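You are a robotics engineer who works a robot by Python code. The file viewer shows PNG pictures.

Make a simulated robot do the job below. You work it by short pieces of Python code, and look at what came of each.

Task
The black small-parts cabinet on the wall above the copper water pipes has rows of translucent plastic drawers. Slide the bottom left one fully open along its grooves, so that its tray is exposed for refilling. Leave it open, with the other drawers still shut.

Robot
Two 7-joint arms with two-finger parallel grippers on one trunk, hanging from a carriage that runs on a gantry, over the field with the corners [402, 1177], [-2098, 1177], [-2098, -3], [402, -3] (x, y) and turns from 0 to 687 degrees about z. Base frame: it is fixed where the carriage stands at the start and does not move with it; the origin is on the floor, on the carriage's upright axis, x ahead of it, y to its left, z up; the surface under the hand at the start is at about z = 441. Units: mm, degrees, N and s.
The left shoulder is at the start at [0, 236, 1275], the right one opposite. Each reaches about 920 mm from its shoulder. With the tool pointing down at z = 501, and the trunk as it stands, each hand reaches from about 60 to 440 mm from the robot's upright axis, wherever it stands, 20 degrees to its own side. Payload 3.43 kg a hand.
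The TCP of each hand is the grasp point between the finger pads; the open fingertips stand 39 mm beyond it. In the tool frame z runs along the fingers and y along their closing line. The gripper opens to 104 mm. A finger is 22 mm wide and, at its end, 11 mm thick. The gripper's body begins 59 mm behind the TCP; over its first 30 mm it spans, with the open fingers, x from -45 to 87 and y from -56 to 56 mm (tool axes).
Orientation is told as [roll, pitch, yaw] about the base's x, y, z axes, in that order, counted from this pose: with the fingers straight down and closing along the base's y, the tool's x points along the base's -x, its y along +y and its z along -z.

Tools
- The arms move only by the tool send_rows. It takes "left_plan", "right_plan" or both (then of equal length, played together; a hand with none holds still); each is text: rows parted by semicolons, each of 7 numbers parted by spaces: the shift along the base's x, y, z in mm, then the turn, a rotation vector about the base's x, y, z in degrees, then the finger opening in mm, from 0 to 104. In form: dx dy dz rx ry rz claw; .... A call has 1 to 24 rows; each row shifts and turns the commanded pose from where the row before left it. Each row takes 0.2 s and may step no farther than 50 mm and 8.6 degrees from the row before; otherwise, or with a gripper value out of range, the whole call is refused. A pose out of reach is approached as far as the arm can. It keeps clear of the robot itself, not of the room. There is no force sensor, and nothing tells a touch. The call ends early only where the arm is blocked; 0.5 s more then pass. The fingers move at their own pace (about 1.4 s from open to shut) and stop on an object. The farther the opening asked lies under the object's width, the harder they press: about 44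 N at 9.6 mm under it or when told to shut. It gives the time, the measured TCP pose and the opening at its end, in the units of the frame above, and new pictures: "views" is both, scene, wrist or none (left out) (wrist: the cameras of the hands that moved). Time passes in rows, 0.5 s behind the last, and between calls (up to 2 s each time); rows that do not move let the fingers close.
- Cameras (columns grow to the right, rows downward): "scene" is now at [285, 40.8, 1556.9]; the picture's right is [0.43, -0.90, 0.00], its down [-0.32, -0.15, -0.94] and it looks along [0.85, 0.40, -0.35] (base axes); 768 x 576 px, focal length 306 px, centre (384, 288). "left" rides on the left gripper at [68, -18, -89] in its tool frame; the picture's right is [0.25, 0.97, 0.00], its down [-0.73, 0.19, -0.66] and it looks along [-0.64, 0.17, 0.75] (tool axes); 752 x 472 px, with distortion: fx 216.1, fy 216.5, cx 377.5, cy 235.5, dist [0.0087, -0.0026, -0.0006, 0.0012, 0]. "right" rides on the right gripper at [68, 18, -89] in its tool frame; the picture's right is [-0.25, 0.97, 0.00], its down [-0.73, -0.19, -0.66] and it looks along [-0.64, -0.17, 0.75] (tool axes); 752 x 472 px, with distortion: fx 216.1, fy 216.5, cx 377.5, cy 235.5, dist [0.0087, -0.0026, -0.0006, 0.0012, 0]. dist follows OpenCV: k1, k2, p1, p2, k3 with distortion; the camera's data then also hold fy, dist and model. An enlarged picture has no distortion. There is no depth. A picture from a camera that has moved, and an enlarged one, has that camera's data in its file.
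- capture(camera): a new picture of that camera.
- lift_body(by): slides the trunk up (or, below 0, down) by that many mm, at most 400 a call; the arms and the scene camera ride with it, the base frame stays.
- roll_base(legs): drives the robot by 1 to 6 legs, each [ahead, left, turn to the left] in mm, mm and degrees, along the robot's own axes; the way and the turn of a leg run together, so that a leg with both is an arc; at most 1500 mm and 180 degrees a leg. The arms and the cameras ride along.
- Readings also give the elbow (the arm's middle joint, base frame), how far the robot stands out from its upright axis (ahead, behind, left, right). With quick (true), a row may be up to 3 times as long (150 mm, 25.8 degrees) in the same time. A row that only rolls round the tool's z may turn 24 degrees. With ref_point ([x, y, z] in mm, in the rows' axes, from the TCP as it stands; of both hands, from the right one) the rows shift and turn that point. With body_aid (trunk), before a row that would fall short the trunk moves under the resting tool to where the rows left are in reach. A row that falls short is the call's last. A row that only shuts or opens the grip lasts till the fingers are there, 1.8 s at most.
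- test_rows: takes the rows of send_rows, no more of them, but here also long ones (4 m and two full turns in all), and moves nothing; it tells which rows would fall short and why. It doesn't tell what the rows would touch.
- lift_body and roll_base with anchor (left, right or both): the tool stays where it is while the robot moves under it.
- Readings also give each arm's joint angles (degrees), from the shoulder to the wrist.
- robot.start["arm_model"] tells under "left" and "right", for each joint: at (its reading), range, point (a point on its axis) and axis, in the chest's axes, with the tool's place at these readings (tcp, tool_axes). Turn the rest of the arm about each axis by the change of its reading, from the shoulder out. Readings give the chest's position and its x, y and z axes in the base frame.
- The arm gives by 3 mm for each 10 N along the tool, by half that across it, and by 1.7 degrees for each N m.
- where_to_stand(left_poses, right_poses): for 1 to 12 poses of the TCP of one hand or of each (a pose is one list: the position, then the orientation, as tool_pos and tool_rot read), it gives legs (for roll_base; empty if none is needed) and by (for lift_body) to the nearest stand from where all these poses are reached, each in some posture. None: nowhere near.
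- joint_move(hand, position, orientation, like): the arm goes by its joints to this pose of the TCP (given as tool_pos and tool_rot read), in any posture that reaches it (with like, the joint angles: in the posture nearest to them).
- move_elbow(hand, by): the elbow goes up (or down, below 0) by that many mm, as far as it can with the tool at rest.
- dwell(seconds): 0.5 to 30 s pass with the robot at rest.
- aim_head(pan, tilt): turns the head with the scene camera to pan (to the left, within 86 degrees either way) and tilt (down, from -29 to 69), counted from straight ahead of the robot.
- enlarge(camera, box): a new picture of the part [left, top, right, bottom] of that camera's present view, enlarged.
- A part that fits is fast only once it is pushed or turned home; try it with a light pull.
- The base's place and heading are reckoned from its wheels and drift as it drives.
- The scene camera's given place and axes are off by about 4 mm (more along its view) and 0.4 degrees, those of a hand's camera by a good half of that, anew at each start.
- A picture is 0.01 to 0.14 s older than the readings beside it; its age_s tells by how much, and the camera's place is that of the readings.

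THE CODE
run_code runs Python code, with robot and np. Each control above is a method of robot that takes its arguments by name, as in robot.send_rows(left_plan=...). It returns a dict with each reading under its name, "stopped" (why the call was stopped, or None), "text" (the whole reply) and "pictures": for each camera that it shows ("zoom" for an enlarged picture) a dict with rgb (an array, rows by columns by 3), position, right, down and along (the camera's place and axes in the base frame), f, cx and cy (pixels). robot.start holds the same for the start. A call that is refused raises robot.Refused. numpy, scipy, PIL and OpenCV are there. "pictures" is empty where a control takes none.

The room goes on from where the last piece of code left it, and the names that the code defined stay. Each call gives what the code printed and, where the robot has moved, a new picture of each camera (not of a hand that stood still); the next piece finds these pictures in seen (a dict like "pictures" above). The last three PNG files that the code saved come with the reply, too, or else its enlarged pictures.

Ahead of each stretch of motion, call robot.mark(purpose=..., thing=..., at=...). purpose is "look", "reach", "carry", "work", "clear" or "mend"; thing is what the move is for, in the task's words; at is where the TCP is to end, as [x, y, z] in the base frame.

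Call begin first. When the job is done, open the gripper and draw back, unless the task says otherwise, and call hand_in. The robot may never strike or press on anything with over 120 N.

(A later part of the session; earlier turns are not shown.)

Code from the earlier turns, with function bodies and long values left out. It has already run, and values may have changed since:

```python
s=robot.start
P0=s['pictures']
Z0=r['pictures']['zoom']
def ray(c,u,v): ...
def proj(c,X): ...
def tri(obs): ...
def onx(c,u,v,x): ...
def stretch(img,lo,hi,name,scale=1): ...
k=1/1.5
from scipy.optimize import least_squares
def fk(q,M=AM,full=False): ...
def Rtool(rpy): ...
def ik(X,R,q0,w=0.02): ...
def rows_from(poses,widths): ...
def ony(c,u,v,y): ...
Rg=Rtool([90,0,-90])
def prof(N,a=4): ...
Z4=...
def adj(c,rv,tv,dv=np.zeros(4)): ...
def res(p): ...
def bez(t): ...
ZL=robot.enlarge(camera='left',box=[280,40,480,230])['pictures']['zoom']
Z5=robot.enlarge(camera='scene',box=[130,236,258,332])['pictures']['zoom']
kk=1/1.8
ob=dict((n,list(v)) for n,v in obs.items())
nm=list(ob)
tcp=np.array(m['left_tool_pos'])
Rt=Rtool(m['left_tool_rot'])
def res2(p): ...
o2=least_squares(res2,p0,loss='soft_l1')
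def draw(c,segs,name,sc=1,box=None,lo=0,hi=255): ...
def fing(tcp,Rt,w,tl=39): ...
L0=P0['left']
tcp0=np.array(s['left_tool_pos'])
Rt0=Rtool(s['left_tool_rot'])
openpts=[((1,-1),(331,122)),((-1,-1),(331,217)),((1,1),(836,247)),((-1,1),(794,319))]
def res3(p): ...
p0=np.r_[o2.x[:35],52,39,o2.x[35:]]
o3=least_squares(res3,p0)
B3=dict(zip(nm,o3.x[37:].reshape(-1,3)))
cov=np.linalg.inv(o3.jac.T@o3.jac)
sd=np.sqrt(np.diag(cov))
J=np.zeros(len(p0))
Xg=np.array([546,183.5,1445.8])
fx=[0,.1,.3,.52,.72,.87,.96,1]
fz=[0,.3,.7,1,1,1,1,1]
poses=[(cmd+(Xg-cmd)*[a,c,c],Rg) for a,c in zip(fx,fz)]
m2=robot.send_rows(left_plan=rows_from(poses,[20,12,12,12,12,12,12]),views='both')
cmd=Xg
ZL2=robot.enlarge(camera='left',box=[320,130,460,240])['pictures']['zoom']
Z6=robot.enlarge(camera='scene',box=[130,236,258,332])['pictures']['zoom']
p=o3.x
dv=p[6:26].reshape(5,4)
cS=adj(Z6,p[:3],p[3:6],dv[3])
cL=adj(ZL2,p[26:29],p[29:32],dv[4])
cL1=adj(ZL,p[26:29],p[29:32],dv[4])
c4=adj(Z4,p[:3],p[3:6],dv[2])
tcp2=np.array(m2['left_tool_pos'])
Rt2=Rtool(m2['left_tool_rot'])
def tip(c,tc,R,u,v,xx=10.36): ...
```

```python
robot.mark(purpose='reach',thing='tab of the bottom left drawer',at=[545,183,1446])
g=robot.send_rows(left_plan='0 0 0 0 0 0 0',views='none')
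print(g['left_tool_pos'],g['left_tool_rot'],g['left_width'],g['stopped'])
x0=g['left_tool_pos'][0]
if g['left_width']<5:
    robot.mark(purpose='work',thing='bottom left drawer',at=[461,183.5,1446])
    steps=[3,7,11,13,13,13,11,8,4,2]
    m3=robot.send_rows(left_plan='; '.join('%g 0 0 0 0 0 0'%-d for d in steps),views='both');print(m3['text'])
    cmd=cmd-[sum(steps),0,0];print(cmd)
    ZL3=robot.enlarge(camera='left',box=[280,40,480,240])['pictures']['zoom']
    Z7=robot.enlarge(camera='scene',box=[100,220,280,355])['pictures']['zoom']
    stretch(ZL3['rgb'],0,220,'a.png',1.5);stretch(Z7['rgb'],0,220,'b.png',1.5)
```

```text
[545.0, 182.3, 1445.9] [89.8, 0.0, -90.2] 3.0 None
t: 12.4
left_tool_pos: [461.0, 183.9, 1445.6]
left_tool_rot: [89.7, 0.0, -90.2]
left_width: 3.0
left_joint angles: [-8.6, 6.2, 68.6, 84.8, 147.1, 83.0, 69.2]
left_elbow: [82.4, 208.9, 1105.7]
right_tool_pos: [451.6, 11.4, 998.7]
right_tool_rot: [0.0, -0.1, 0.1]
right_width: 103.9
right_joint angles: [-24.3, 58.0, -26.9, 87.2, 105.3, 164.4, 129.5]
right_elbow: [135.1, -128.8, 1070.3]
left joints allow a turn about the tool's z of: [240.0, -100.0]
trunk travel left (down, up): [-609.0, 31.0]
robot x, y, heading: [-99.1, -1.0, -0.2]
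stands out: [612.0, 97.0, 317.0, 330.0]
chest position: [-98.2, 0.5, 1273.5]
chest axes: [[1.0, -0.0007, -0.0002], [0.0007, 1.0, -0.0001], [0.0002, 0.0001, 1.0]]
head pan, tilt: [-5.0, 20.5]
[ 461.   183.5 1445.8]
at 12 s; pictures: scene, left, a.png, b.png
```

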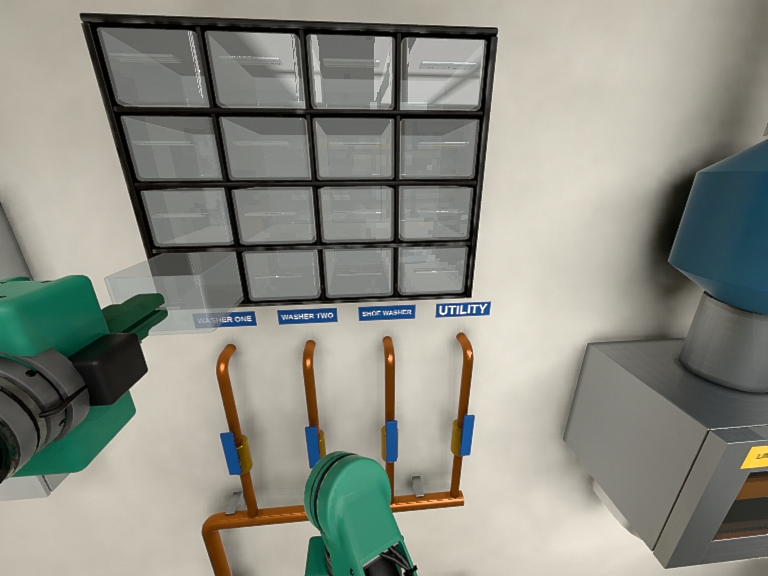

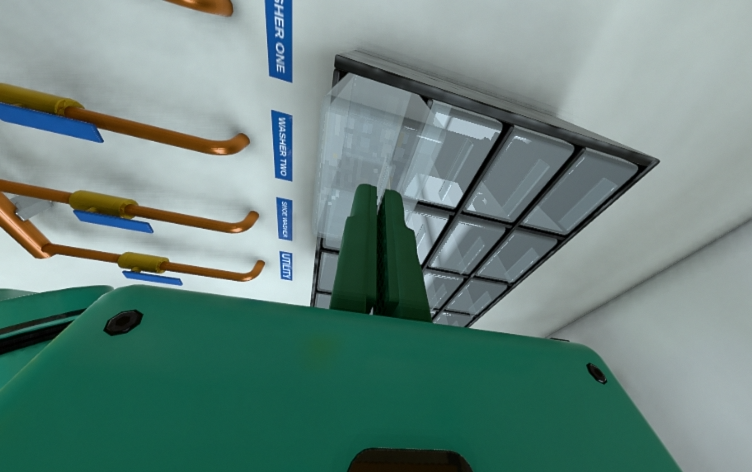

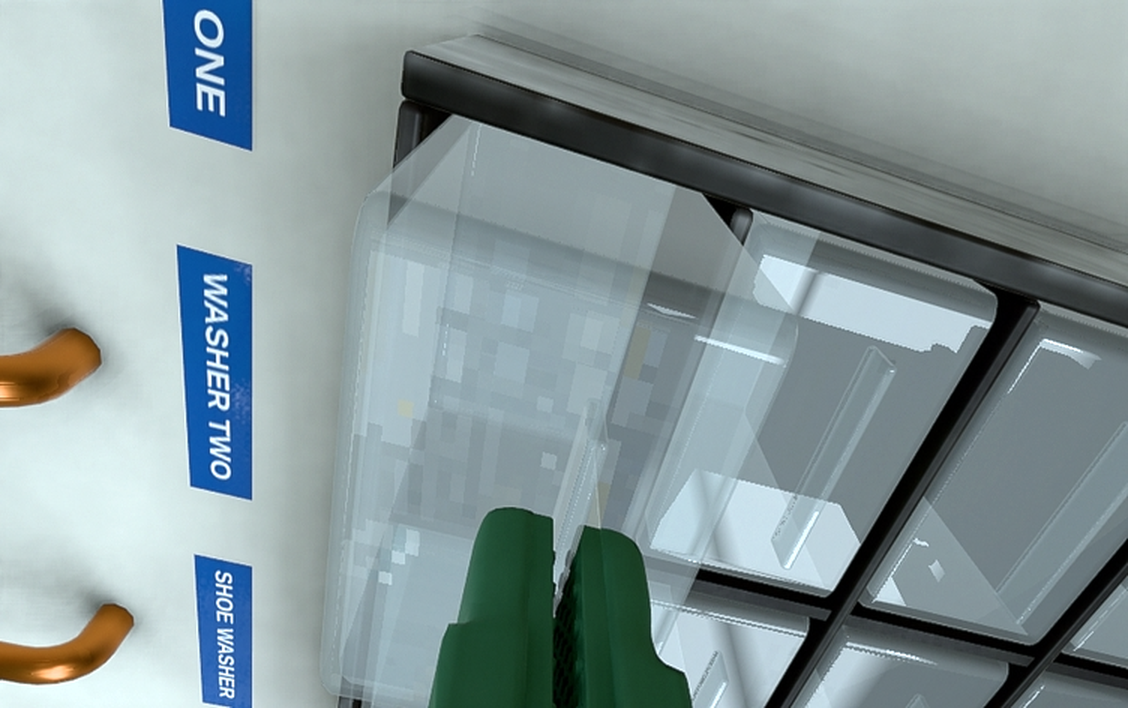

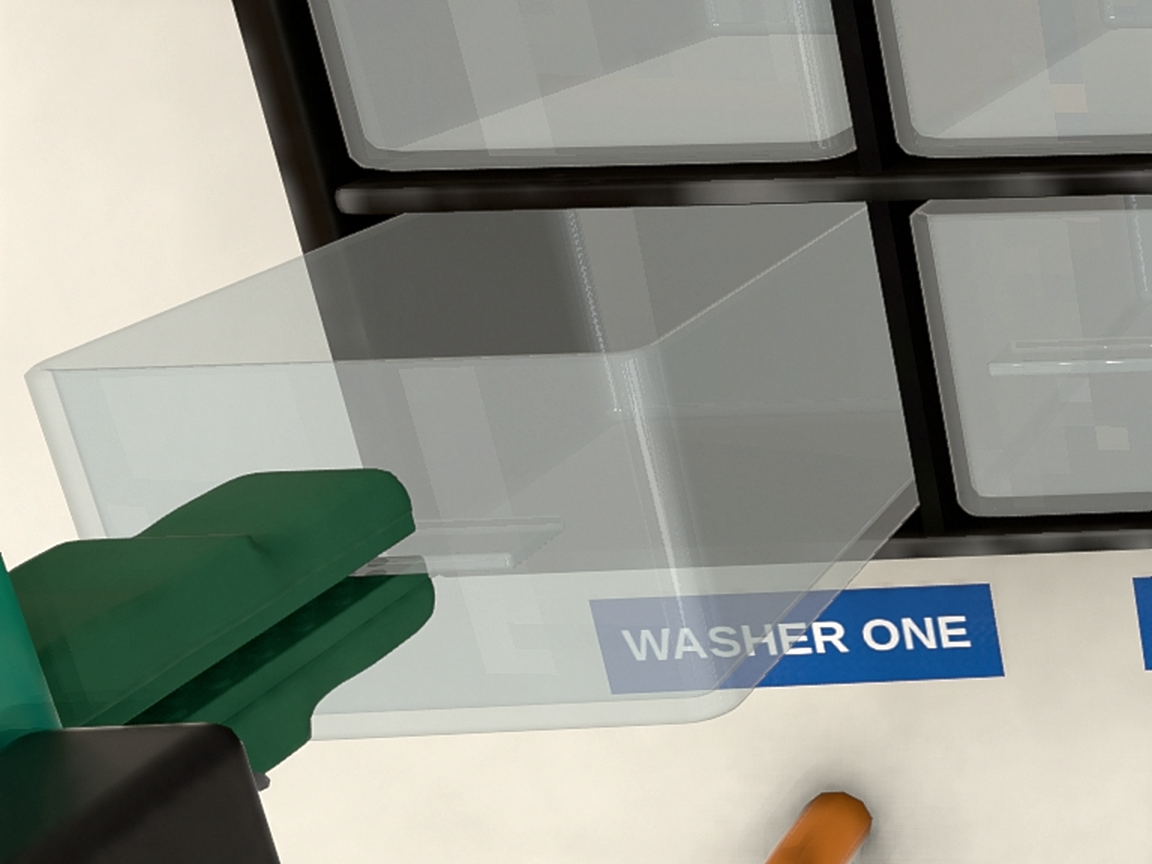

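```python
robot.mark(purpose='work',thing='bottom left drawer',at=[425,183.5,1446])
for i in range(3):
    m4=robot.send_rows(left_plan='-6.5 0 0 0 0 0 0; -6.5 0 0 0 0 0 0',views='none')
    cmd=cmd-[13,0,0]
    lag=m4['left_tool_pos'][0]-cmd[0]
    print(cmd,m4['left_tool_pos'],m4['left_tool_rot'],m4['left_width'],'lag',round(lag,1),m4['stopped'])
    if lag>2 or m4['stopped'] or m4['left_width']<1.5: break
ZL4=robot.enlarge(camera='left',box=[280,40,480,240])['pictures']['zoom']
Z8=robot.enlarge(camera='scene',box=[60,220,270,378])['pictures']['zoom']
stretch(ZL4['rgb'],0,220,'a.png',1.5);stretch(Z8['rgb'],0,220,'b.png',1.5)
```

```text
[ 448.   183.5 1445.8] [448.2, 182.5, 1444.4] [89.6, 0.2, -90.2] 3.4 lag 0.2 None
[ 435.   183.5 1445.8] [435.2, 182.3, 1445.5] [89.6, 0.1, -90.2] 3.4 lag 0.2 None
[ 422.   183.5 1445.8] [423.3, 183.5, 1446.5] [89.6, 0.0, -90.0] 2.7 lag 1.3 None
at 15 s; pictures: scene, left, a.png, b.png
```

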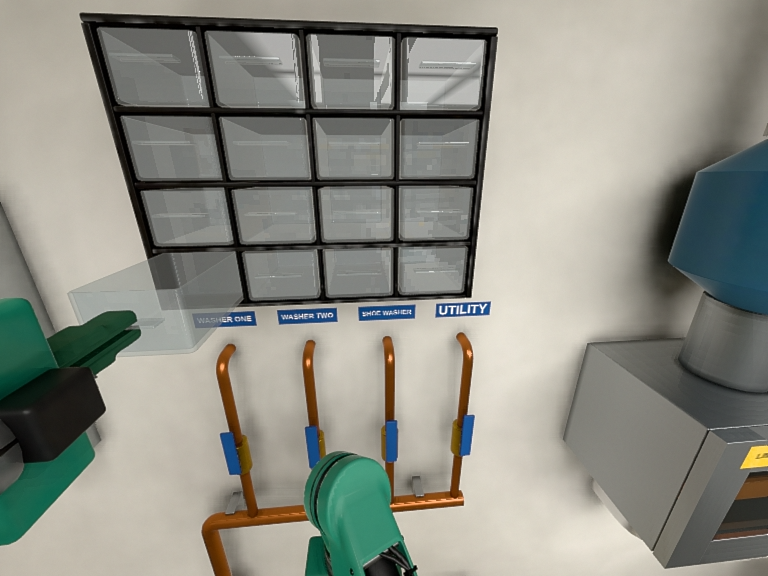

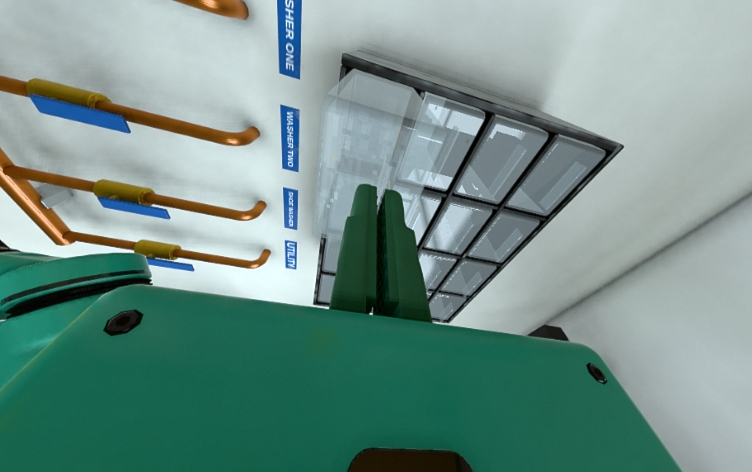

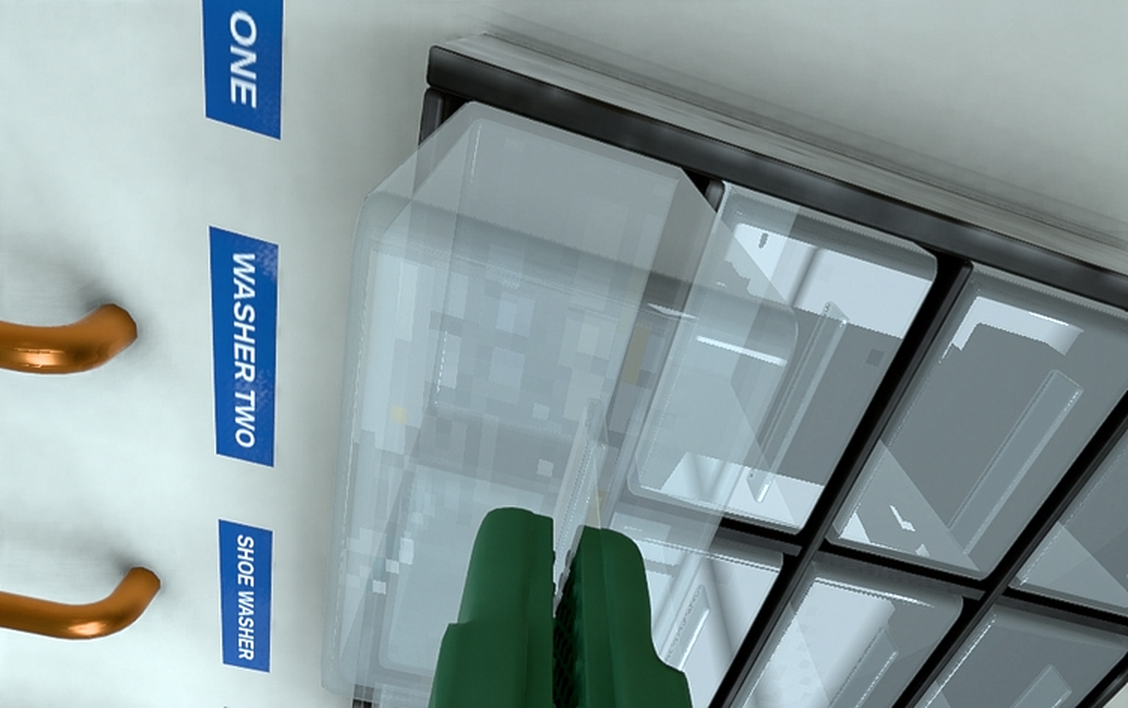

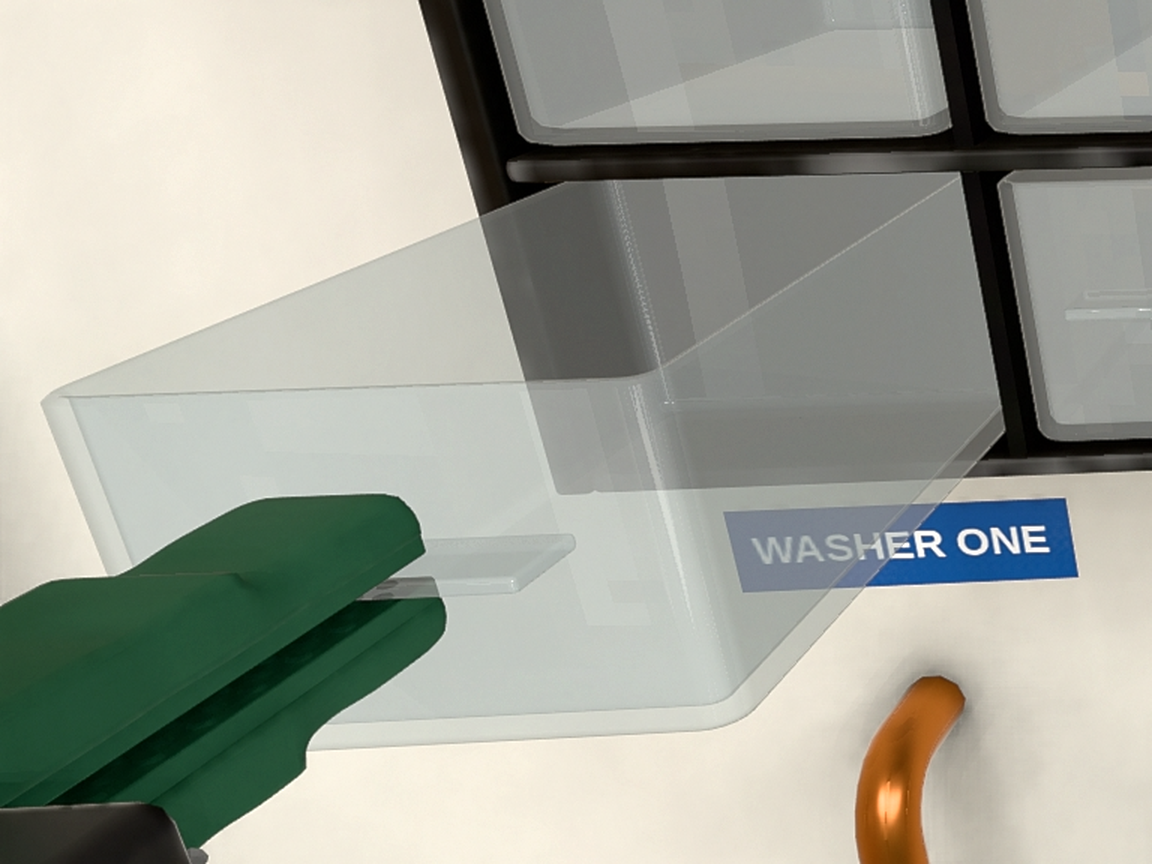

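```python
robot.mark(purpose='work',thing='bottom left drawer',at=[414,183.5,1446])
m5=robot.send_rows(left_plan='-4 0 0 0 0 0 0; -4 0 0 0 0 0 0',views='none')
cmd=cmd-[8,0,0]
print(cmd,m5['left_tool_pos'],m5['left_tool_rot'],m5['left_width'],'lag',round(m5['left_tool_pos'][0]-cmd[0],1),m5['stopped'])
ZL5=robot.enlarge(camera='left',box=[280,40,480,240])['pictures']['zoom']
Z9=robot.enlarge(camera='scene',box=[60,220,270,378])['pictures']['zoom']
stretch(ZL5['rgb'],0,220,'a.png',1.5);stretch(Z9['rgb'],0,220,'b.png',1.5)
```

```text
[ 414.   183.5 1445.8] [421.1, 182.5, 1444.9] [89.8, 0.0, -90.2] 2.7 lag 7.1 None
at 15 s; pictures: scene, a.png, b.png
```

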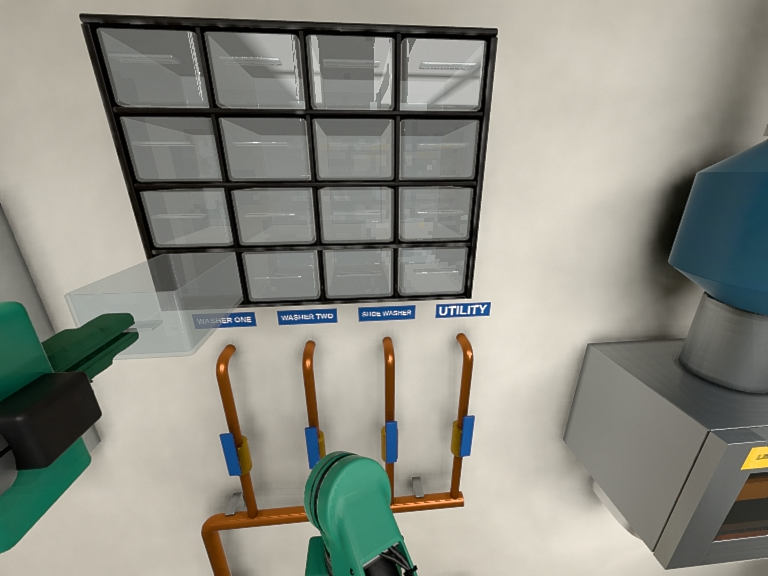

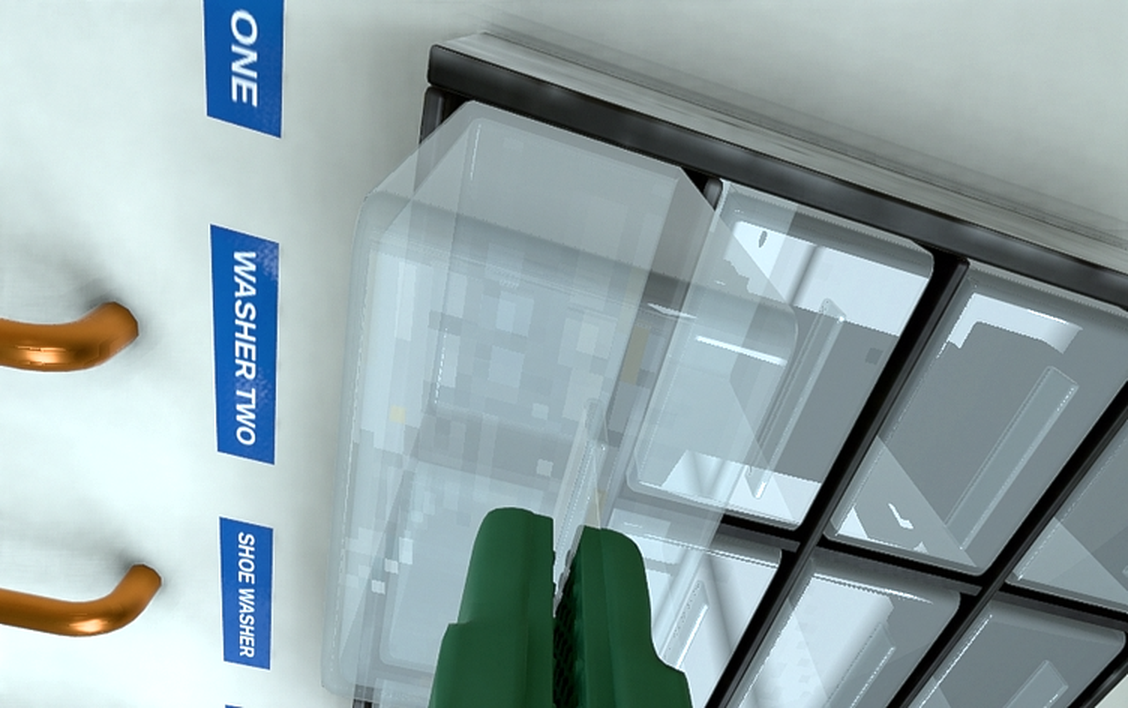

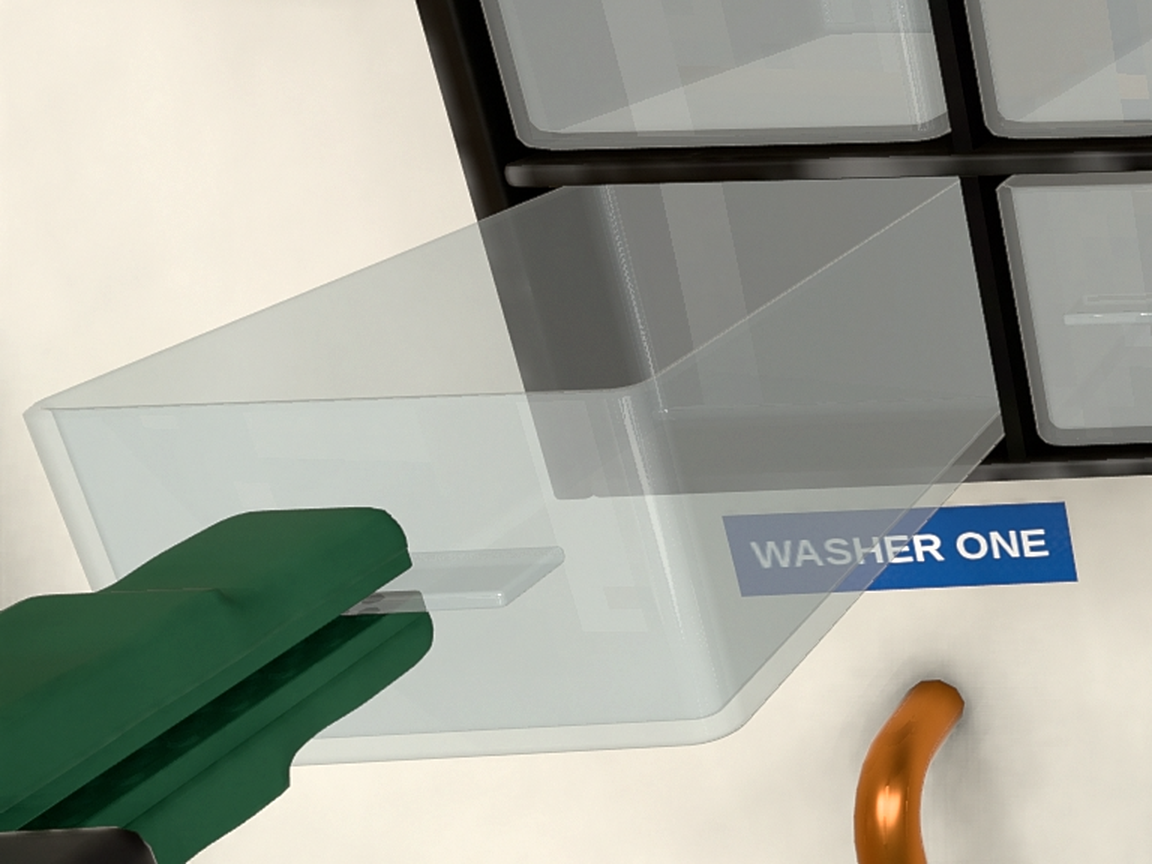

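```python
robot.mark(purpose='clear',thing='bottom left drawer',at=[325,183.5,1446])
plan='5 0 0 0 0 0 0; 0 0 0 0 0 0 26; -5 0 0 0 0 0 26; -12 0 0 0 0 0 26; -19 0 0 0 0 0 36; -22 0 0 0 0 0 50; -19 0 0 0 0 0 64; -12 0 0 0 0 0 70; -5 0 0 0 0 0 70'
tt=robot.test_rows(left_plan=plan);print(tt['text'])
if tt['text'].startswith('every'):
    m6=robot.send_rows(left_plan=plan,views='both');print(m6['text'])
    Z10=robot.enlarge(camera='scene',box=[60,220,270,378])['pictures']['zoom']
    Z11=robot.enlarge(camera='scene',box=[50,0,530,360])['pictures']['zoom']
    stretch(Z10['rgb'],0,220,'a.png',1.5);stretch(Z11['rgb'],0,220,'b.png',1.5)
```

```text
every row is in reach
t: 18.1
left_tool_pos: [327.0, 184.7, 1447.1]
left_tool_rot: [90.2, 0.1, -90.1]
left_width: 69.7
left_joint angles: [-14.0, -12.0, 75.7, 108.4, 135.7, 98.6, 61.7]
left_elbow: [27.0, 205.3, 1079.7]
right_tool_pos: [450.1, 11.5, 999.6]
right_tool_rot: [0.0, -0.1, 0.1]
right_width: 103.9
right_joint angles: [-24.2, 58.0, -26.9, 87.1, 105.3, 164.4, 129.5]
right_elbow: [135.1, -128.8, 1070.3]
left joints allow a turn about the tool's z of: [240.0, -120.0]
trunk travel left (down, up): [-609.0, 31.0]
robot x, y, heading: [-99.1, -1.0, -0.2]
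stands out: [613.0, 113.0, 322.0, 330.0]
chest position: [-98.9, -0.6, 1273.2]
chest axes: [[1.0, -0.0007, 0.0], [0.0007, 1.0, 0.0], [0.0, 0.0, 1.0]]
head pan, tilt: [-5.0, 20.5]
at 18 s; pictures: scene, left, a.png, b.png
```

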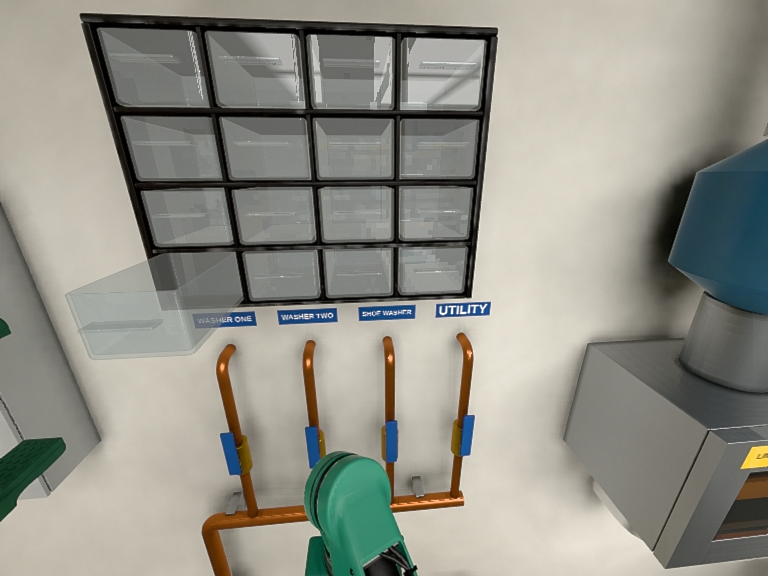

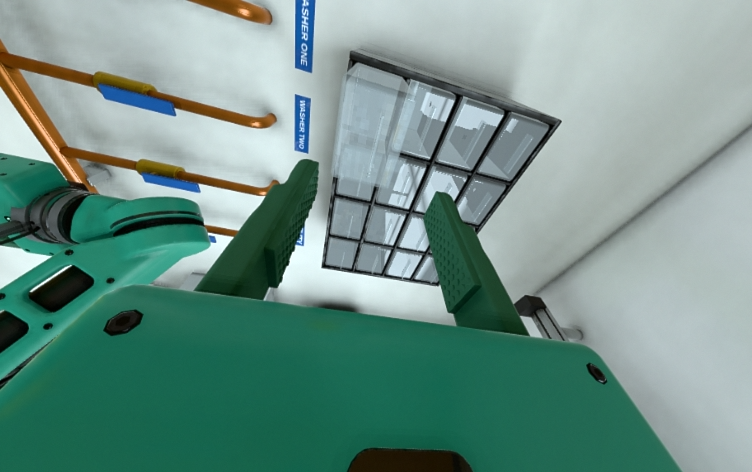

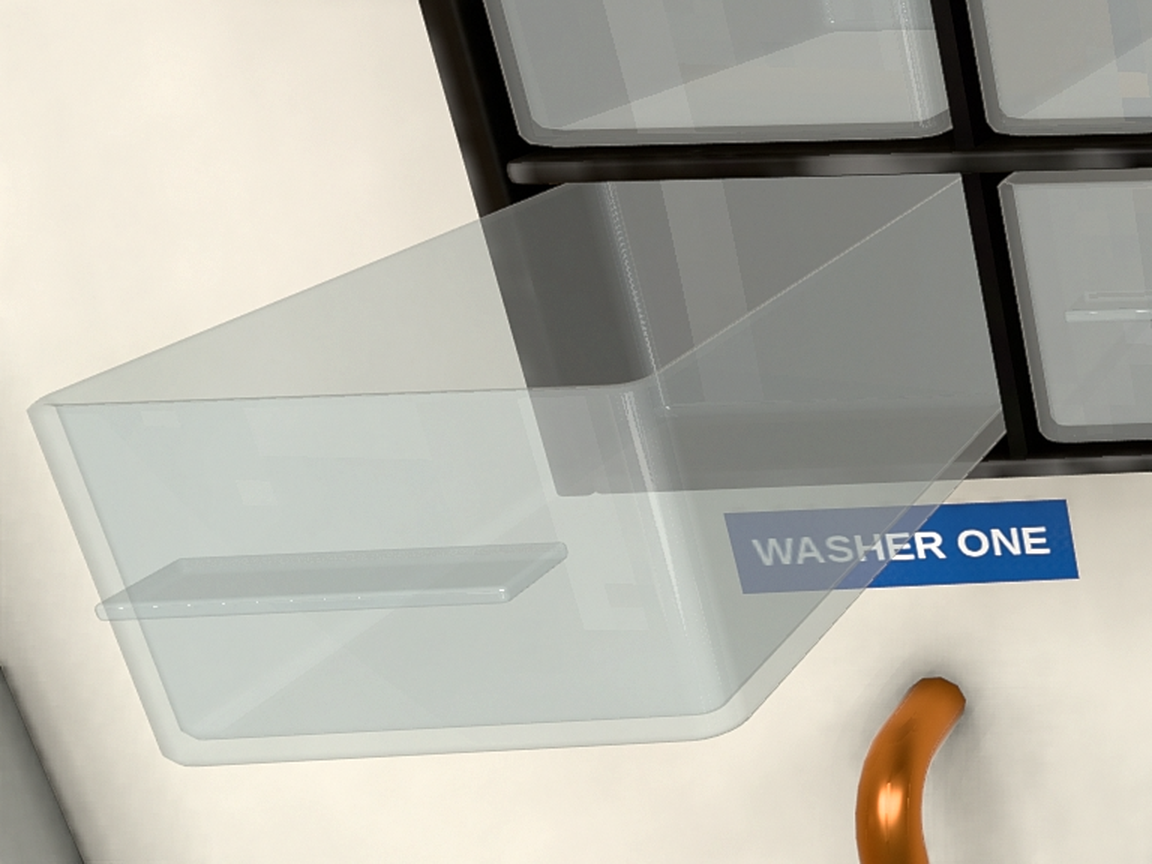

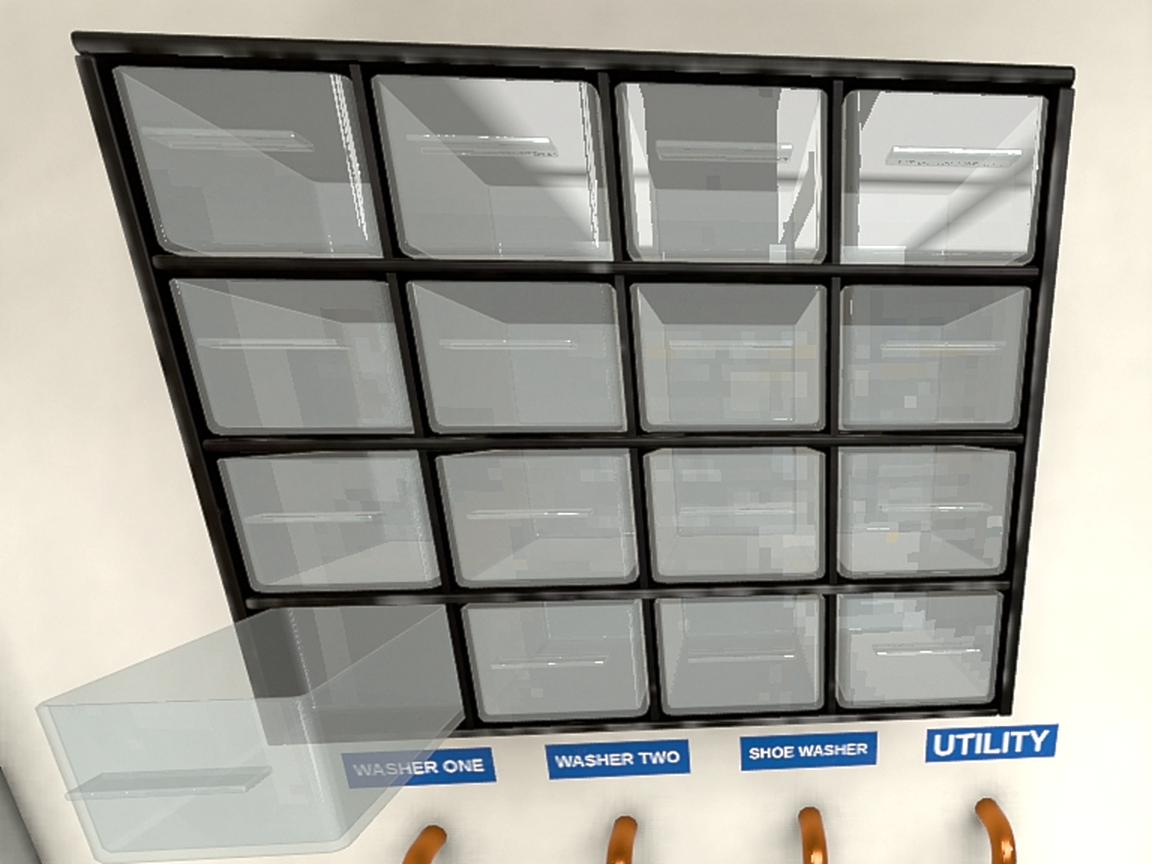

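Request:
hand_in()

```text
Handed in.
```

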